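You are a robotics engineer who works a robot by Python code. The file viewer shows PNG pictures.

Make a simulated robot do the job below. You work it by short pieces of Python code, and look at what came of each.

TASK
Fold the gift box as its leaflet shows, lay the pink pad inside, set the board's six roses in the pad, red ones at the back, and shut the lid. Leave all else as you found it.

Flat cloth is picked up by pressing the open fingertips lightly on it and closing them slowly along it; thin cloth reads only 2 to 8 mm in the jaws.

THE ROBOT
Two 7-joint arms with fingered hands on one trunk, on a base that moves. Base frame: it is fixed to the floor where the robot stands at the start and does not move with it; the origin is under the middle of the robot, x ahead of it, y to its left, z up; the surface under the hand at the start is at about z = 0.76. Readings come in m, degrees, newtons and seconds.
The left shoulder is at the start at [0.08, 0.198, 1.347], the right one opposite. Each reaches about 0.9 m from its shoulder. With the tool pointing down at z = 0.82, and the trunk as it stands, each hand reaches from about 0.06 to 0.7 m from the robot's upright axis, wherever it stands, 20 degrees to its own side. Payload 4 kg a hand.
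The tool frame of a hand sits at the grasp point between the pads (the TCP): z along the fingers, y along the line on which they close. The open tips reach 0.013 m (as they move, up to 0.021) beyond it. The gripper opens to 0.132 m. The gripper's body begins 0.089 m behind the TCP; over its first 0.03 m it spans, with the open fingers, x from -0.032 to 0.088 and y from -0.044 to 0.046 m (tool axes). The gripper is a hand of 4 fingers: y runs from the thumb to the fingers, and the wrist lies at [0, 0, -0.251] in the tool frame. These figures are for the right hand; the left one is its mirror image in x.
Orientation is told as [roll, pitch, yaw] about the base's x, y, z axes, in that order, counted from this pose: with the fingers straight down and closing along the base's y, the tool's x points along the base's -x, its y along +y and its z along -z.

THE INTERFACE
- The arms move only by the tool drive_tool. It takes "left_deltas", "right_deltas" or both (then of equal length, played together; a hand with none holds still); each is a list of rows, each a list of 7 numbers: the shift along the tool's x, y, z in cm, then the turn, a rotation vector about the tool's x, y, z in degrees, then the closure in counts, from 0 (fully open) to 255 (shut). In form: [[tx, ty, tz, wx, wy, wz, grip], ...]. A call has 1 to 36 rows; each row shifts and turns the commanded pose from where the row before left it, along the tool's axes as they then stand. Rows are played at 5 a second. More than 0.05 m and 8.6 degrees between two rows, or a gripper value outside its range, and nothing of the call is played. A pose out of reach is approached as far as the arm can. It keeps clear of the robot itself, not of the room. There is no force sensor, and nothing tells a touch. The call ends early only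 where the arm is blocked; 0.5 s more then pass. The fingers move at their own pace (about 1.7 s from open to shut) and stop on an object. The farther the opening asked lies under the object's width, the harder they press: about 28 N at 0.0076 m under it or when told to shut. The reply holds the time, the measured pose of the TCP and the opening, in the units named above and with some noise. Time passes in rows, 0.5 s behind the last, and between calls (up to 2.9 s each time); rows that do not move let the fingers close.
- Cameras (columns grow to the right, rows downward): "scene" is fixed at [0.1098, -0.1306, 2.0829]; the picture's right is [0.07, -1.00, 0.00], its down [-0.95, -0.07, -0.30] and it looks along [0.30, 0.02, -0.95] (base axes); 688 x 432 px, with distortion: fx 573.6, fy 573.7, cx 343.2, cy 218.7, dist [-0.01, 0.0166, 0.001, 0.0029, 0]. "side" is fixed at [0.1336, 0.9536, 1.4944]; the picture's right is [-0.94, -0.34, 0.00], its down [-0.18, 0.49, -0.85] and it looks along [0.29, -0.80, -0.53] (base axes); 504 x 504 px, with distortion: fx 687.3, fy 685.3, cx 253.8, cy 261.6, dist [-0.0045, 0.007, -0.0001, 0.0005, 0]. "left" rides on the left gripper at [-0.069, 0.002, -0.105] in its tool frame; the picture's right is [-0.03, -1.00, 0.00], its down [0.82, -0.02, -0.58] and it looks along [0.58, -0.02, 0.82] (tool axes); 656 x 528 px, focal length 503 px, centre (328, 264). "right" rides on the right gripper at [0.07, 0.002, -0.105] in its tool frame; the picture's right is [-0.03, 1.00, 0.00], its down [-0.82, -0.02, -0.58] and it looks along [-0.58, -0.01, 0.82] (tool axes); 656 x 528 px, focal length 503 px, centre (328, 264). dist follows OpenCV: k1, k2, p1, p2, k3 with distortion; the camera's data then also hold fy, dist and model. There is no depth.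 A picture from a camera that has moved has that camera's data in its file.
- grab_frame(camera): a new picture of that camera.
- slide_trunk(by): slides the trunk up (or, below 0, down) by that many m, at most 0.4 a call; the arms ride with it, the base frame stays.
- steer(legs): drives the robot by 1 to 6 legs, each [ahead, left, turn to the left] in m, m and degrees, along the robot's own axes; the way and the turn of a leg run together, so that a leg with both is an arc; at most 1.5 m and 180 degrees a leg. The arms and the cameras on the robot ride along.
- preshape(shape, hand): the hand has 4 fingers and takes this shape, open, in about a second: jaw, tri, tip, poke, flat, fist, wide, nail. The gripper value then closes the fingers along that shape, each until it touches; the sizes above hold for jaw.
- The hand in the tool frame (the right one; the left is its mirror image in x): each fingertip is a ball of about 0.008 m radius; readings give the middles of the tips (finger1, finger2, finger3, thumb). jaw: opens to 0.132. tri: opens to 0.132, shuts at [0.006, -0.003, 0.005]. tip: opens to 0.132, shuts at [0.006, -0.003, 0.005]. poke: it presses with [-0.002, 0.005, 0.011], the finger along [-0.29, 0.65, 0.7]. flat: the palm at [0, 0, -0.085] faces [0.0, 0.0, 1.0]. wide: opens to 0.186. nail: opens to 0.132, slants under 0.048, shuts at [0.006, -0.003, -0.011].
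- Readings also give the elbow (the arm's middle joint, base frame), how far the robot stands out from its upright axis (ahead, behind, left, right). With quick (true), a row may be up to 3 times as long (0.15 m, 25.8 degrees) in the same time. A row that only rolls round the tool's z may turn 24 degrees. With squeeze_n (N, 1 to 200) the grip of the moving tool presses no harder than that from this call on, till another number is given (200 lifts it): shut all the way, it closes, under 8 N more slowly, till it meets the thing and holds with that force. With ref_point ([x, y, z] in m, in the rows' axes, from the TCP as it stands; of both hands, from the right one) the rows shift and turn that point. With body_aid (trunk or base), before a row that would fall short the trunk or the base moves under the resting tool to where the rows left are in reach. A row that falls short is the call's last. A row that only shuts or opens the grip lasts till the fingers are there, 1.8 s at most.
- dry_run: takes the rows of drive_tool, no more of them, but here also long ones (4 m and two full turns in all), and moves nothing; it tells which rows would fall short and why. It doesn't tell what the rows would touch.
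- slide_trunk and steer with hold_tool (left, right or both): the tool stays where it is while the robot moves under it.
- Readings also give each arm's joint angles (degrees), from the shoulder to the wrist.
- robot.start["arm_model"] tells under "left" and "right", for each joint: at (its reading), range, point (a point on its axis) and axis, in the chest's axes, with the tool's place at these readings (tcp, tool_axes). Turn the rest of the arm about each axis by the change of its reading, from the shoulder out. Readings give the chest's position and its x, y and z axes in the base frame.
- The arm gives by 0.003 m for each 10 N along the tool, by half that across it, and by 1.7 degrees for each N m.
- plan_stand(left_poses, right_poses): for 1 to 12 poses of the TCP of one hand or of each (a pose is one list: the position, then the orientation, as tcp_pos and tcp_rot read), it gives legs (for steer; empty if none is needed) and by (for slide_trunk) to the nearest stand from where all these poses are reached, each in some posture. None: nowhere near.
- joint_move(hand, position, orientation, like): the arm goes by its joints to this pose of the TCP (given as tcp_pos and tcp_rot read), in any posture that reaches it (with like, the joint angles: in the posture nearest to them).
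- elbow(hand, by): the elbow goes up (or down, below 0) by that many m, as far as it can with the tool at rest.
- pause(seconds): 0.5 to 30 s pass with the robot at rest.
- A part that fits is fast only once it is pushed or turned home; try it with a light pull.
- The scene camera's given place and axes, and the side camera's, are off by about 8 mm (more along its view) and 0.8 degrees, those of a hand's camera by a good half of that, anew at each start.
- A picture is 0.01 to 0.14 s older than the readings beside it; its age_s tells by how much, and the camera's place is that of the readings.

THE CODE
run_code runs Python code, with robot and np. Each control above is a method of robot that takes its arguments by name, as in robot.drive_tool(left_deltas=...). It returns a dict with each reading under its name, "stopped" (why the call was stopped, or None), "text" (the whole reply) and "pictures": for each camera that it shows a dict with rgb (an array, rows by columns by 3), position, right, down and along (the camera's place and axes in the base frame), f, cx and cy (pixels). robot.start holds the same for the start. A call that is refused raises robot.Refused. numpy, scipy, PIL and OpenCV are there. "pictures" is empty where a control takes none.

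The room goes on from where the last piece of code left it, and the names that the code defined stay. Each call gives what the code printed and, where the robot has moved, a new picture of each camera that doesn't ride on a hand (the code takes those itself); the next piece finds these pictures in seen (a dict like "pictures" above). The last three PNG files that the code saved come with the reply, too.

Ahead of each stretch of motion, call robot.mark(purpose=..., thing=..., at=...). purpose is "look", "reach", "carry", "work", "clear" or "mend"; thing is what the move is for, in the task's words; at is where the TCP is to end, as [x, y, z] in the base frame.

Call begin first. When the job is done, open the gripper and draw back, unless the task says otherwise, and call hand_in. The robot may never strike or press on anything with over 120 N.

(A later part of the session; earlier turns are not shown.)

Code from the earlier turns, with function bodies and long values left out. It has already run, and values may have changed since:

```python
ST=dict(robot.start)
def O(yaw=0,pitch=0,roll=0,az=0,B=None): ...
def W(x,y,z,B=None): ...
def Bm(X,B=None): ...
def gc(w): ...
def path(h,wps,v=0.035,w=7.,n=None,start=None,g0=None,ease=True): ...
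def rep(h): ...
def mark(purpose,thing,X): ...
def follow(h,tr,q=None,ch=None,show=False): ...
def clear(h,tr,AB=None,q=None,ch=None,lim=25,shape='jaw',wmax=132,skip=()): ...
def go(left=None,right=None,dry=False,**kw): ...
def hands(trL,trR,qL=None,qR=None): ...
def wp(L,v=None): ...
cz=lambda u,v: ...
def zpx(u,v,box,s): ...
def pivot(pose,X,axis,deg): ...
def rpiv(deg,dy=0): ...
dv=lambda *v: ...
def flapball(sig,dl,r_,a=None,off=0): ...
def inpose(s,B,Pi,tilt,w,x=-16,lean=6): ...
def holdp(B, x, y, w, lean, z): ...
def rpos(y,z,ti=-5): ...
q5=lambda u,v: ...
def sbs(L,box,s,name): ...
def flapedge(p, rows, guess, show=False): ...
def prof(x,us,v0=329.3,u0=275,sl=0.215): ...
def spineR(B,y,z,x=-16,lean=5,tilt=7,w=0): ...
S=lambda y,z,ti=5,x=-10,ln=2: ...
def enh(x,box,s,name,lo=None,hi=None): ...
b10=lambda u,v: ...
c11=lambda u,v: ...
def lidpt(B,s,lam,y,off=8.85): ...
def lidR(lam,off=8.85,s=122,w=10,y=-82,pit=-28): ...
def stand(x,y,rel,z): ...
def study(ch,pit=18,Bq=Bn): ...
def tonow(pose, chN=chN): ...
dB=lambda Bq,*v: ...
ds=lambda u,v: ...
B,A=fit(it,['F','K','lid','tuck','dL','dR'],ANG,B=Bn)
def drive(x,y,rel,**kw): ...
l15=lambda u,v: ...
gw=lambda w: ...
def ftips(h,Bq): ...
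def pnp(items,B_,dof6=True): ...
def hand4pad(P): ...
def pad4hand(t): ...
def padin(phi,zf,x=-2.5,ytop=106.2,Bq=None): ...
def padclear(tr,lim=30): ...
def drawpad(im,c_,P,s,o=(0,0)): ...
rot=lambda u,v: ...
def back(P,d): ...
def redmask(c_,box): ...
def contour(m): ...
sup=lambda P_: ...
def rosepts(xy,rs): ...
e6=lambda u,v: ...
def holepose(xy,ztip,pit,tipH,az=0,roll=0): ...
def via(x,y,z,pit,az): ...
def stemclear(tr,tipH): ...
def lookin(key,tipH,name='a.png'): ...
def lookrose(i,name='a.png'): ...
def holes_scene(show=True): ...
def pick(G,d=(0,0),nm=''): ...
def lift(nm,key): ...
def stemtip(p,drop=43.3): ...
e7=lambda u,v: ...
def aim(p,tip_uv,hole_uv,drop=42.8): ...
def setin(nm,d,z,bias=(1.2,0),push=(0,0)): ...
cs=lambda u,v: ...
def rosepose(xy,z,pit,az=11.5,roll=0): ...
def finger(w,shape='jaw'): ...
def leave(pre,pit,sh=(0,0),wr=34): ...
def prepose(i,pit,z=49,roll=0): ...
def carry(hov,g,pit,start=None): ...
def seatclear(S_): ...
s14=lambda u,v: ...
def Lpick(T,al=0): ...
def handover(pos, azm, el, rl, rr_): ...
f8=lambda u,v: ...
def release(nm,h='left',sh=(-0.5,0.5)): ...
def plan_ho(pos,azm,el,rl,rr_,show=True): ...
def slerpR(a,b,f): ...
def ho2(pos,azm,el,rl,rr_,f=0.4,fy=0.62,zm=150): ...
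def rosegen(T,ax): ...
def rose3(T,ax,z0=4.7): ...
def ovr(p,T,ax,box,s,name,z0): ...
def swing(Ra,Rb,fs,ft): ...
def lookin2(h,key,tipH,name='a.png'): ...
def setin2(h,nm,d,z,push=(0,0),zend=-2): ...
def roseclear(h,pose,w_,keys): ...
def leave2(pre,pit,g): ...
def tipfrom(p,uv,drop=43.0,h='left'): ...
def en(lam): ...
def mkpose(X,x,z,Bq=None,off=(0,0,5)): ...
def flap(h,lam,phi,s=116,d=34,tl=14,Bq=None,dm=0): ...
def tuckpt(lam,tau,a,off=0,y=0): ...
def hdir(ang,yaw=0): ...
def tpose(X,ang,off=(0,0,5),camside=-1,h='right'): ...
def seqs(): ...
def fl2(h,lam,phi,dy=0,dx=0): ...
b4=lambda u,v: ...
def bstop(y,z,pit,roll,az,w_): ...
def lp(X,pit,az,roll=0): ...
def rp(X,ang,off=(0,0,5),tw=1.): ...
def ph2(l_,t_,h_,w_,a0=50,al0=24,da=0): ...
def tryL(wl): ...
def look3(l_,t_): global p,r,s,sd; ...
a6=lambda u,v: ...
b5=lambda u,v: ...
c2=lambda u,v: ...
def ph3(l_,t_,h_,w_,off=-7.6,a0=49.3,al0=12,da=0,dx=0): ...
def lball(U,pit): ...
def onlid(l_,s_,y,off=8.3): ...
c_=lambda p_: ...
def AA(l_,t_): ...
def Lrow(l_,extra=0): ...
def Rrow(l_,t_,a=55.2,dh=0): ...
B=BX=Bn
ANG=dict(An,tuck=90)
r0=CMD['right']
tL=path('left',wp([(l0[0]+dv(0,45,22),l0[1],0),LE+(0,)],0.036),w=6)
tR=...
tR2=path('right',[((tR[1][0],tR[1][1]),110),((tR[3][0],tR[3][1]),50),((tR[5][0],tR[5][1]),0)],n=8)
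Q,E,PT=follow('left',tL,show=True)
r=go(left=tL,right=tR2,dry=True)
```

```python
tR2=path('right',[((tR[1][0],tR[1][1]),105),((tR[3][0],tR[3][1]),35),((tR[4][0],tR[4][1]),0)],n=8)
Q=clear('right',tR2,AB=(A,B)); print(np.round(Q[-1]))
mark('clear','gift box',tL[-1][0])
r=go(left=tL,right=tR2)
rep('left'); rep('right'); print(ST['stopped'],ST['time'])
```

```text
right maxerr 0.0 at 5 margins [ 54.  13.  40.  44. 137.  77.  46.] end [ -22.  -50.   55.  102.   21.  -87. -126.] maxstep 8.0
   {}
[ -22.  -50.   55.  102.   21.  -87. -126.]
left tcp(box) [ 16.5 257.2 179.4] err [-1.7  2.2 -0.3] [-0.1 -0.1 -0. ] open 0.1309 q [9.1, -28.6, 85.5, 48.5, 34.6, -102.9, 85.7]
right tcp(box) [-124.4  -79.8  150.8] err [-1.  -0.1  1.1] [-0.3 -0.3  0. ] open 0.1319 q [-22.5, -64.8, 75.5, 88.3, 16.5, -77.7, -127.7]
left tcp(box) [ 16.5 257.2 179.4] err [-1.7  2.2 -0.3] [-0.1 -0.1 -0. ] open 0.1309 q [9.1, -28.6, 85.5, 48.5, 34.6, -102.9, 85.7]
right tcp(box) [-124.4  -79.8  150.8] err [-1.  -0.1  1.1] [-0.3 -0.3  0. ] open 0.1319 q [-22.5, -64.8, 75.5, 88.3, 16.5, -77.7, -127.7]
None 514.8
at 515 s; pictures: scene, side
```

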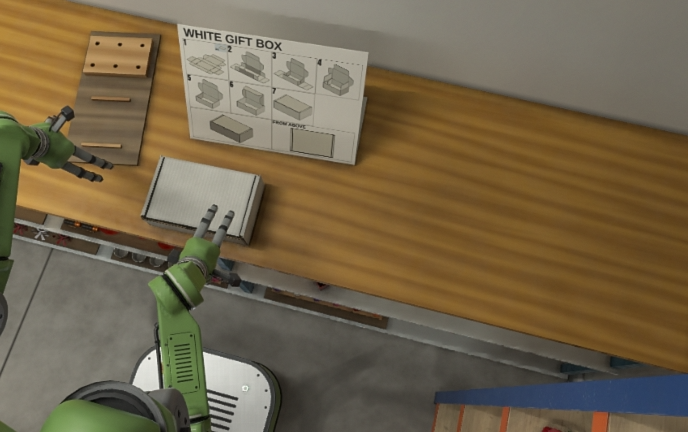

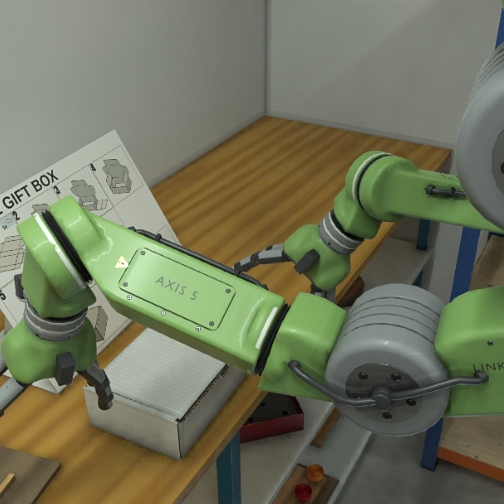

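```python
r=robot.pause(seconds=3)
from PIL import Image
ps=robot.grab_frame(camera='scene')['pictures']['scene']
Image.fromarray(ps['rgb']).crop((120,140,290,260)).resize((1020,720),Image.BICUBIC).save('fin_scene.png')
pr=robot.grab_frame(camera='right')['pictures']['right']
Image.fromarray(pr['rgb']).save('fin_right.png')
pd=robot.grab_frame(camera='side')['pictures']['side']
Image.fromarray(pd['rgb']).crop((60,280,270,470)).resize((1050,950),Image.BICUBIC).save('fin_side.png')
```

```text
at 518 s; pictures: scene, side, fin_scene.png, fin_right.png, fin_side.png
```

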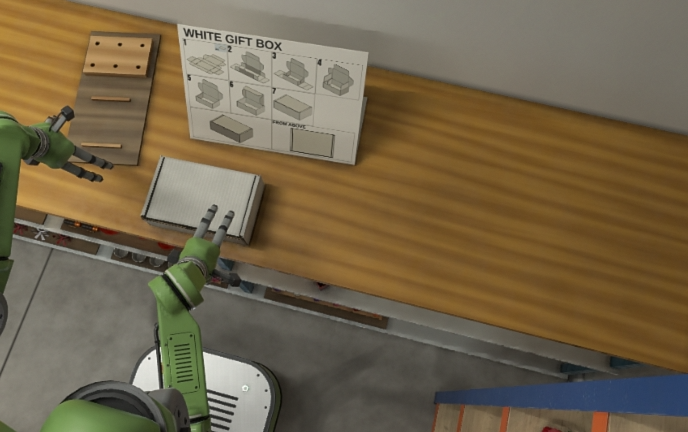

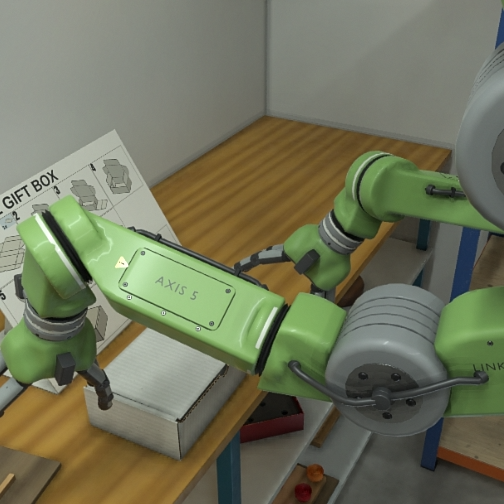

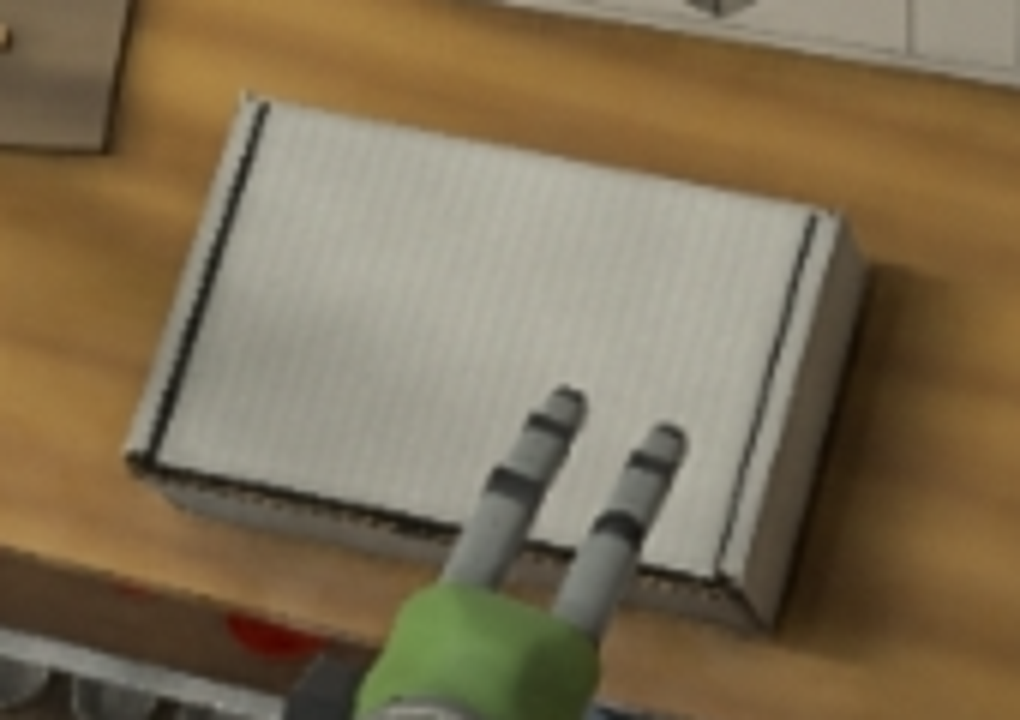

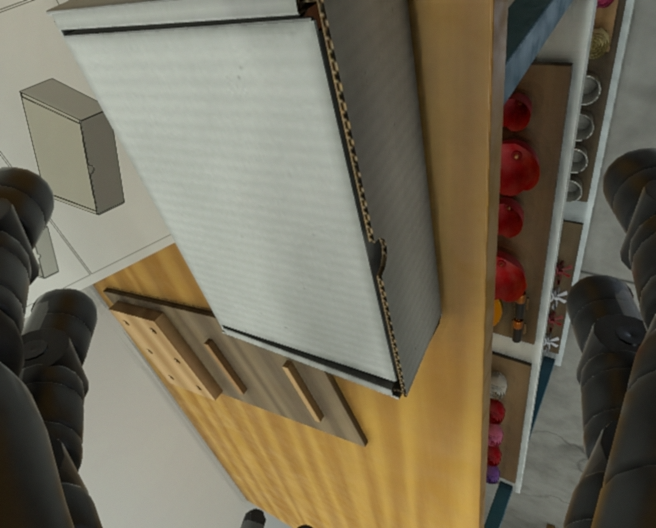

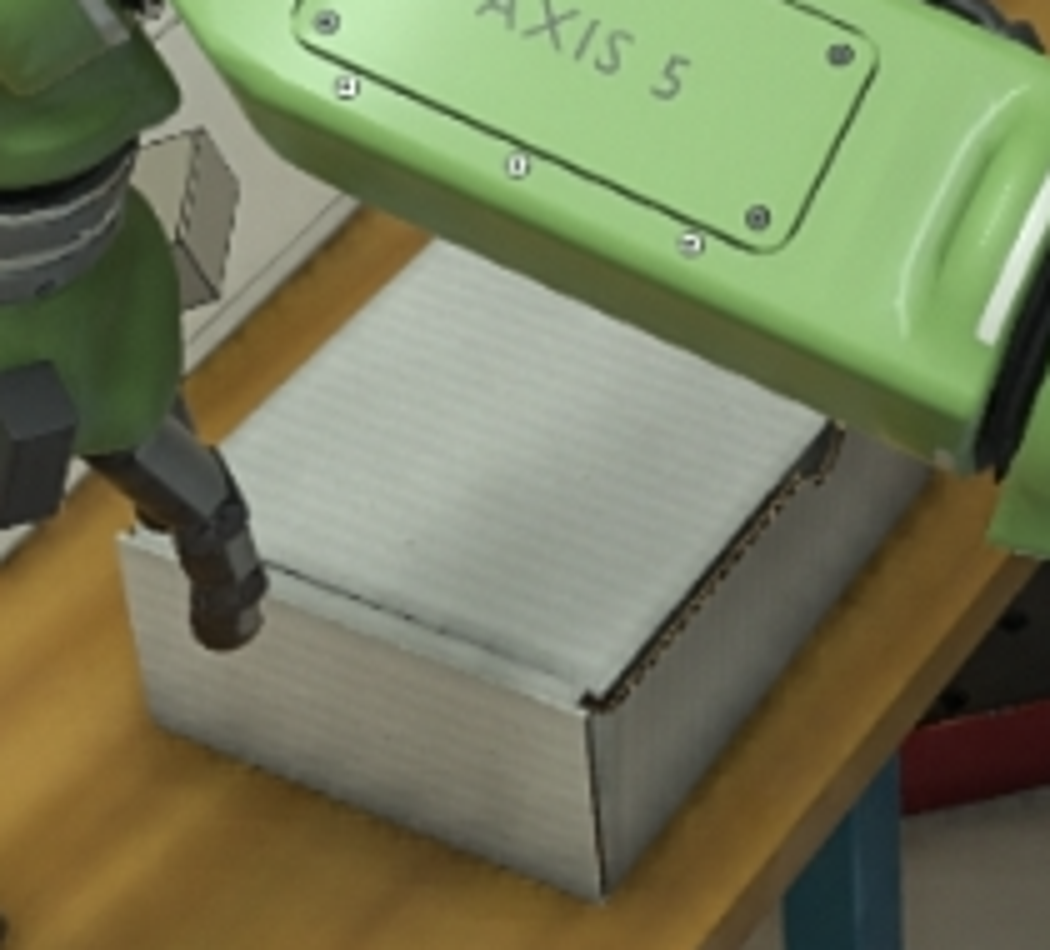

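Request:
hand_in()

```text
Handed in.
```

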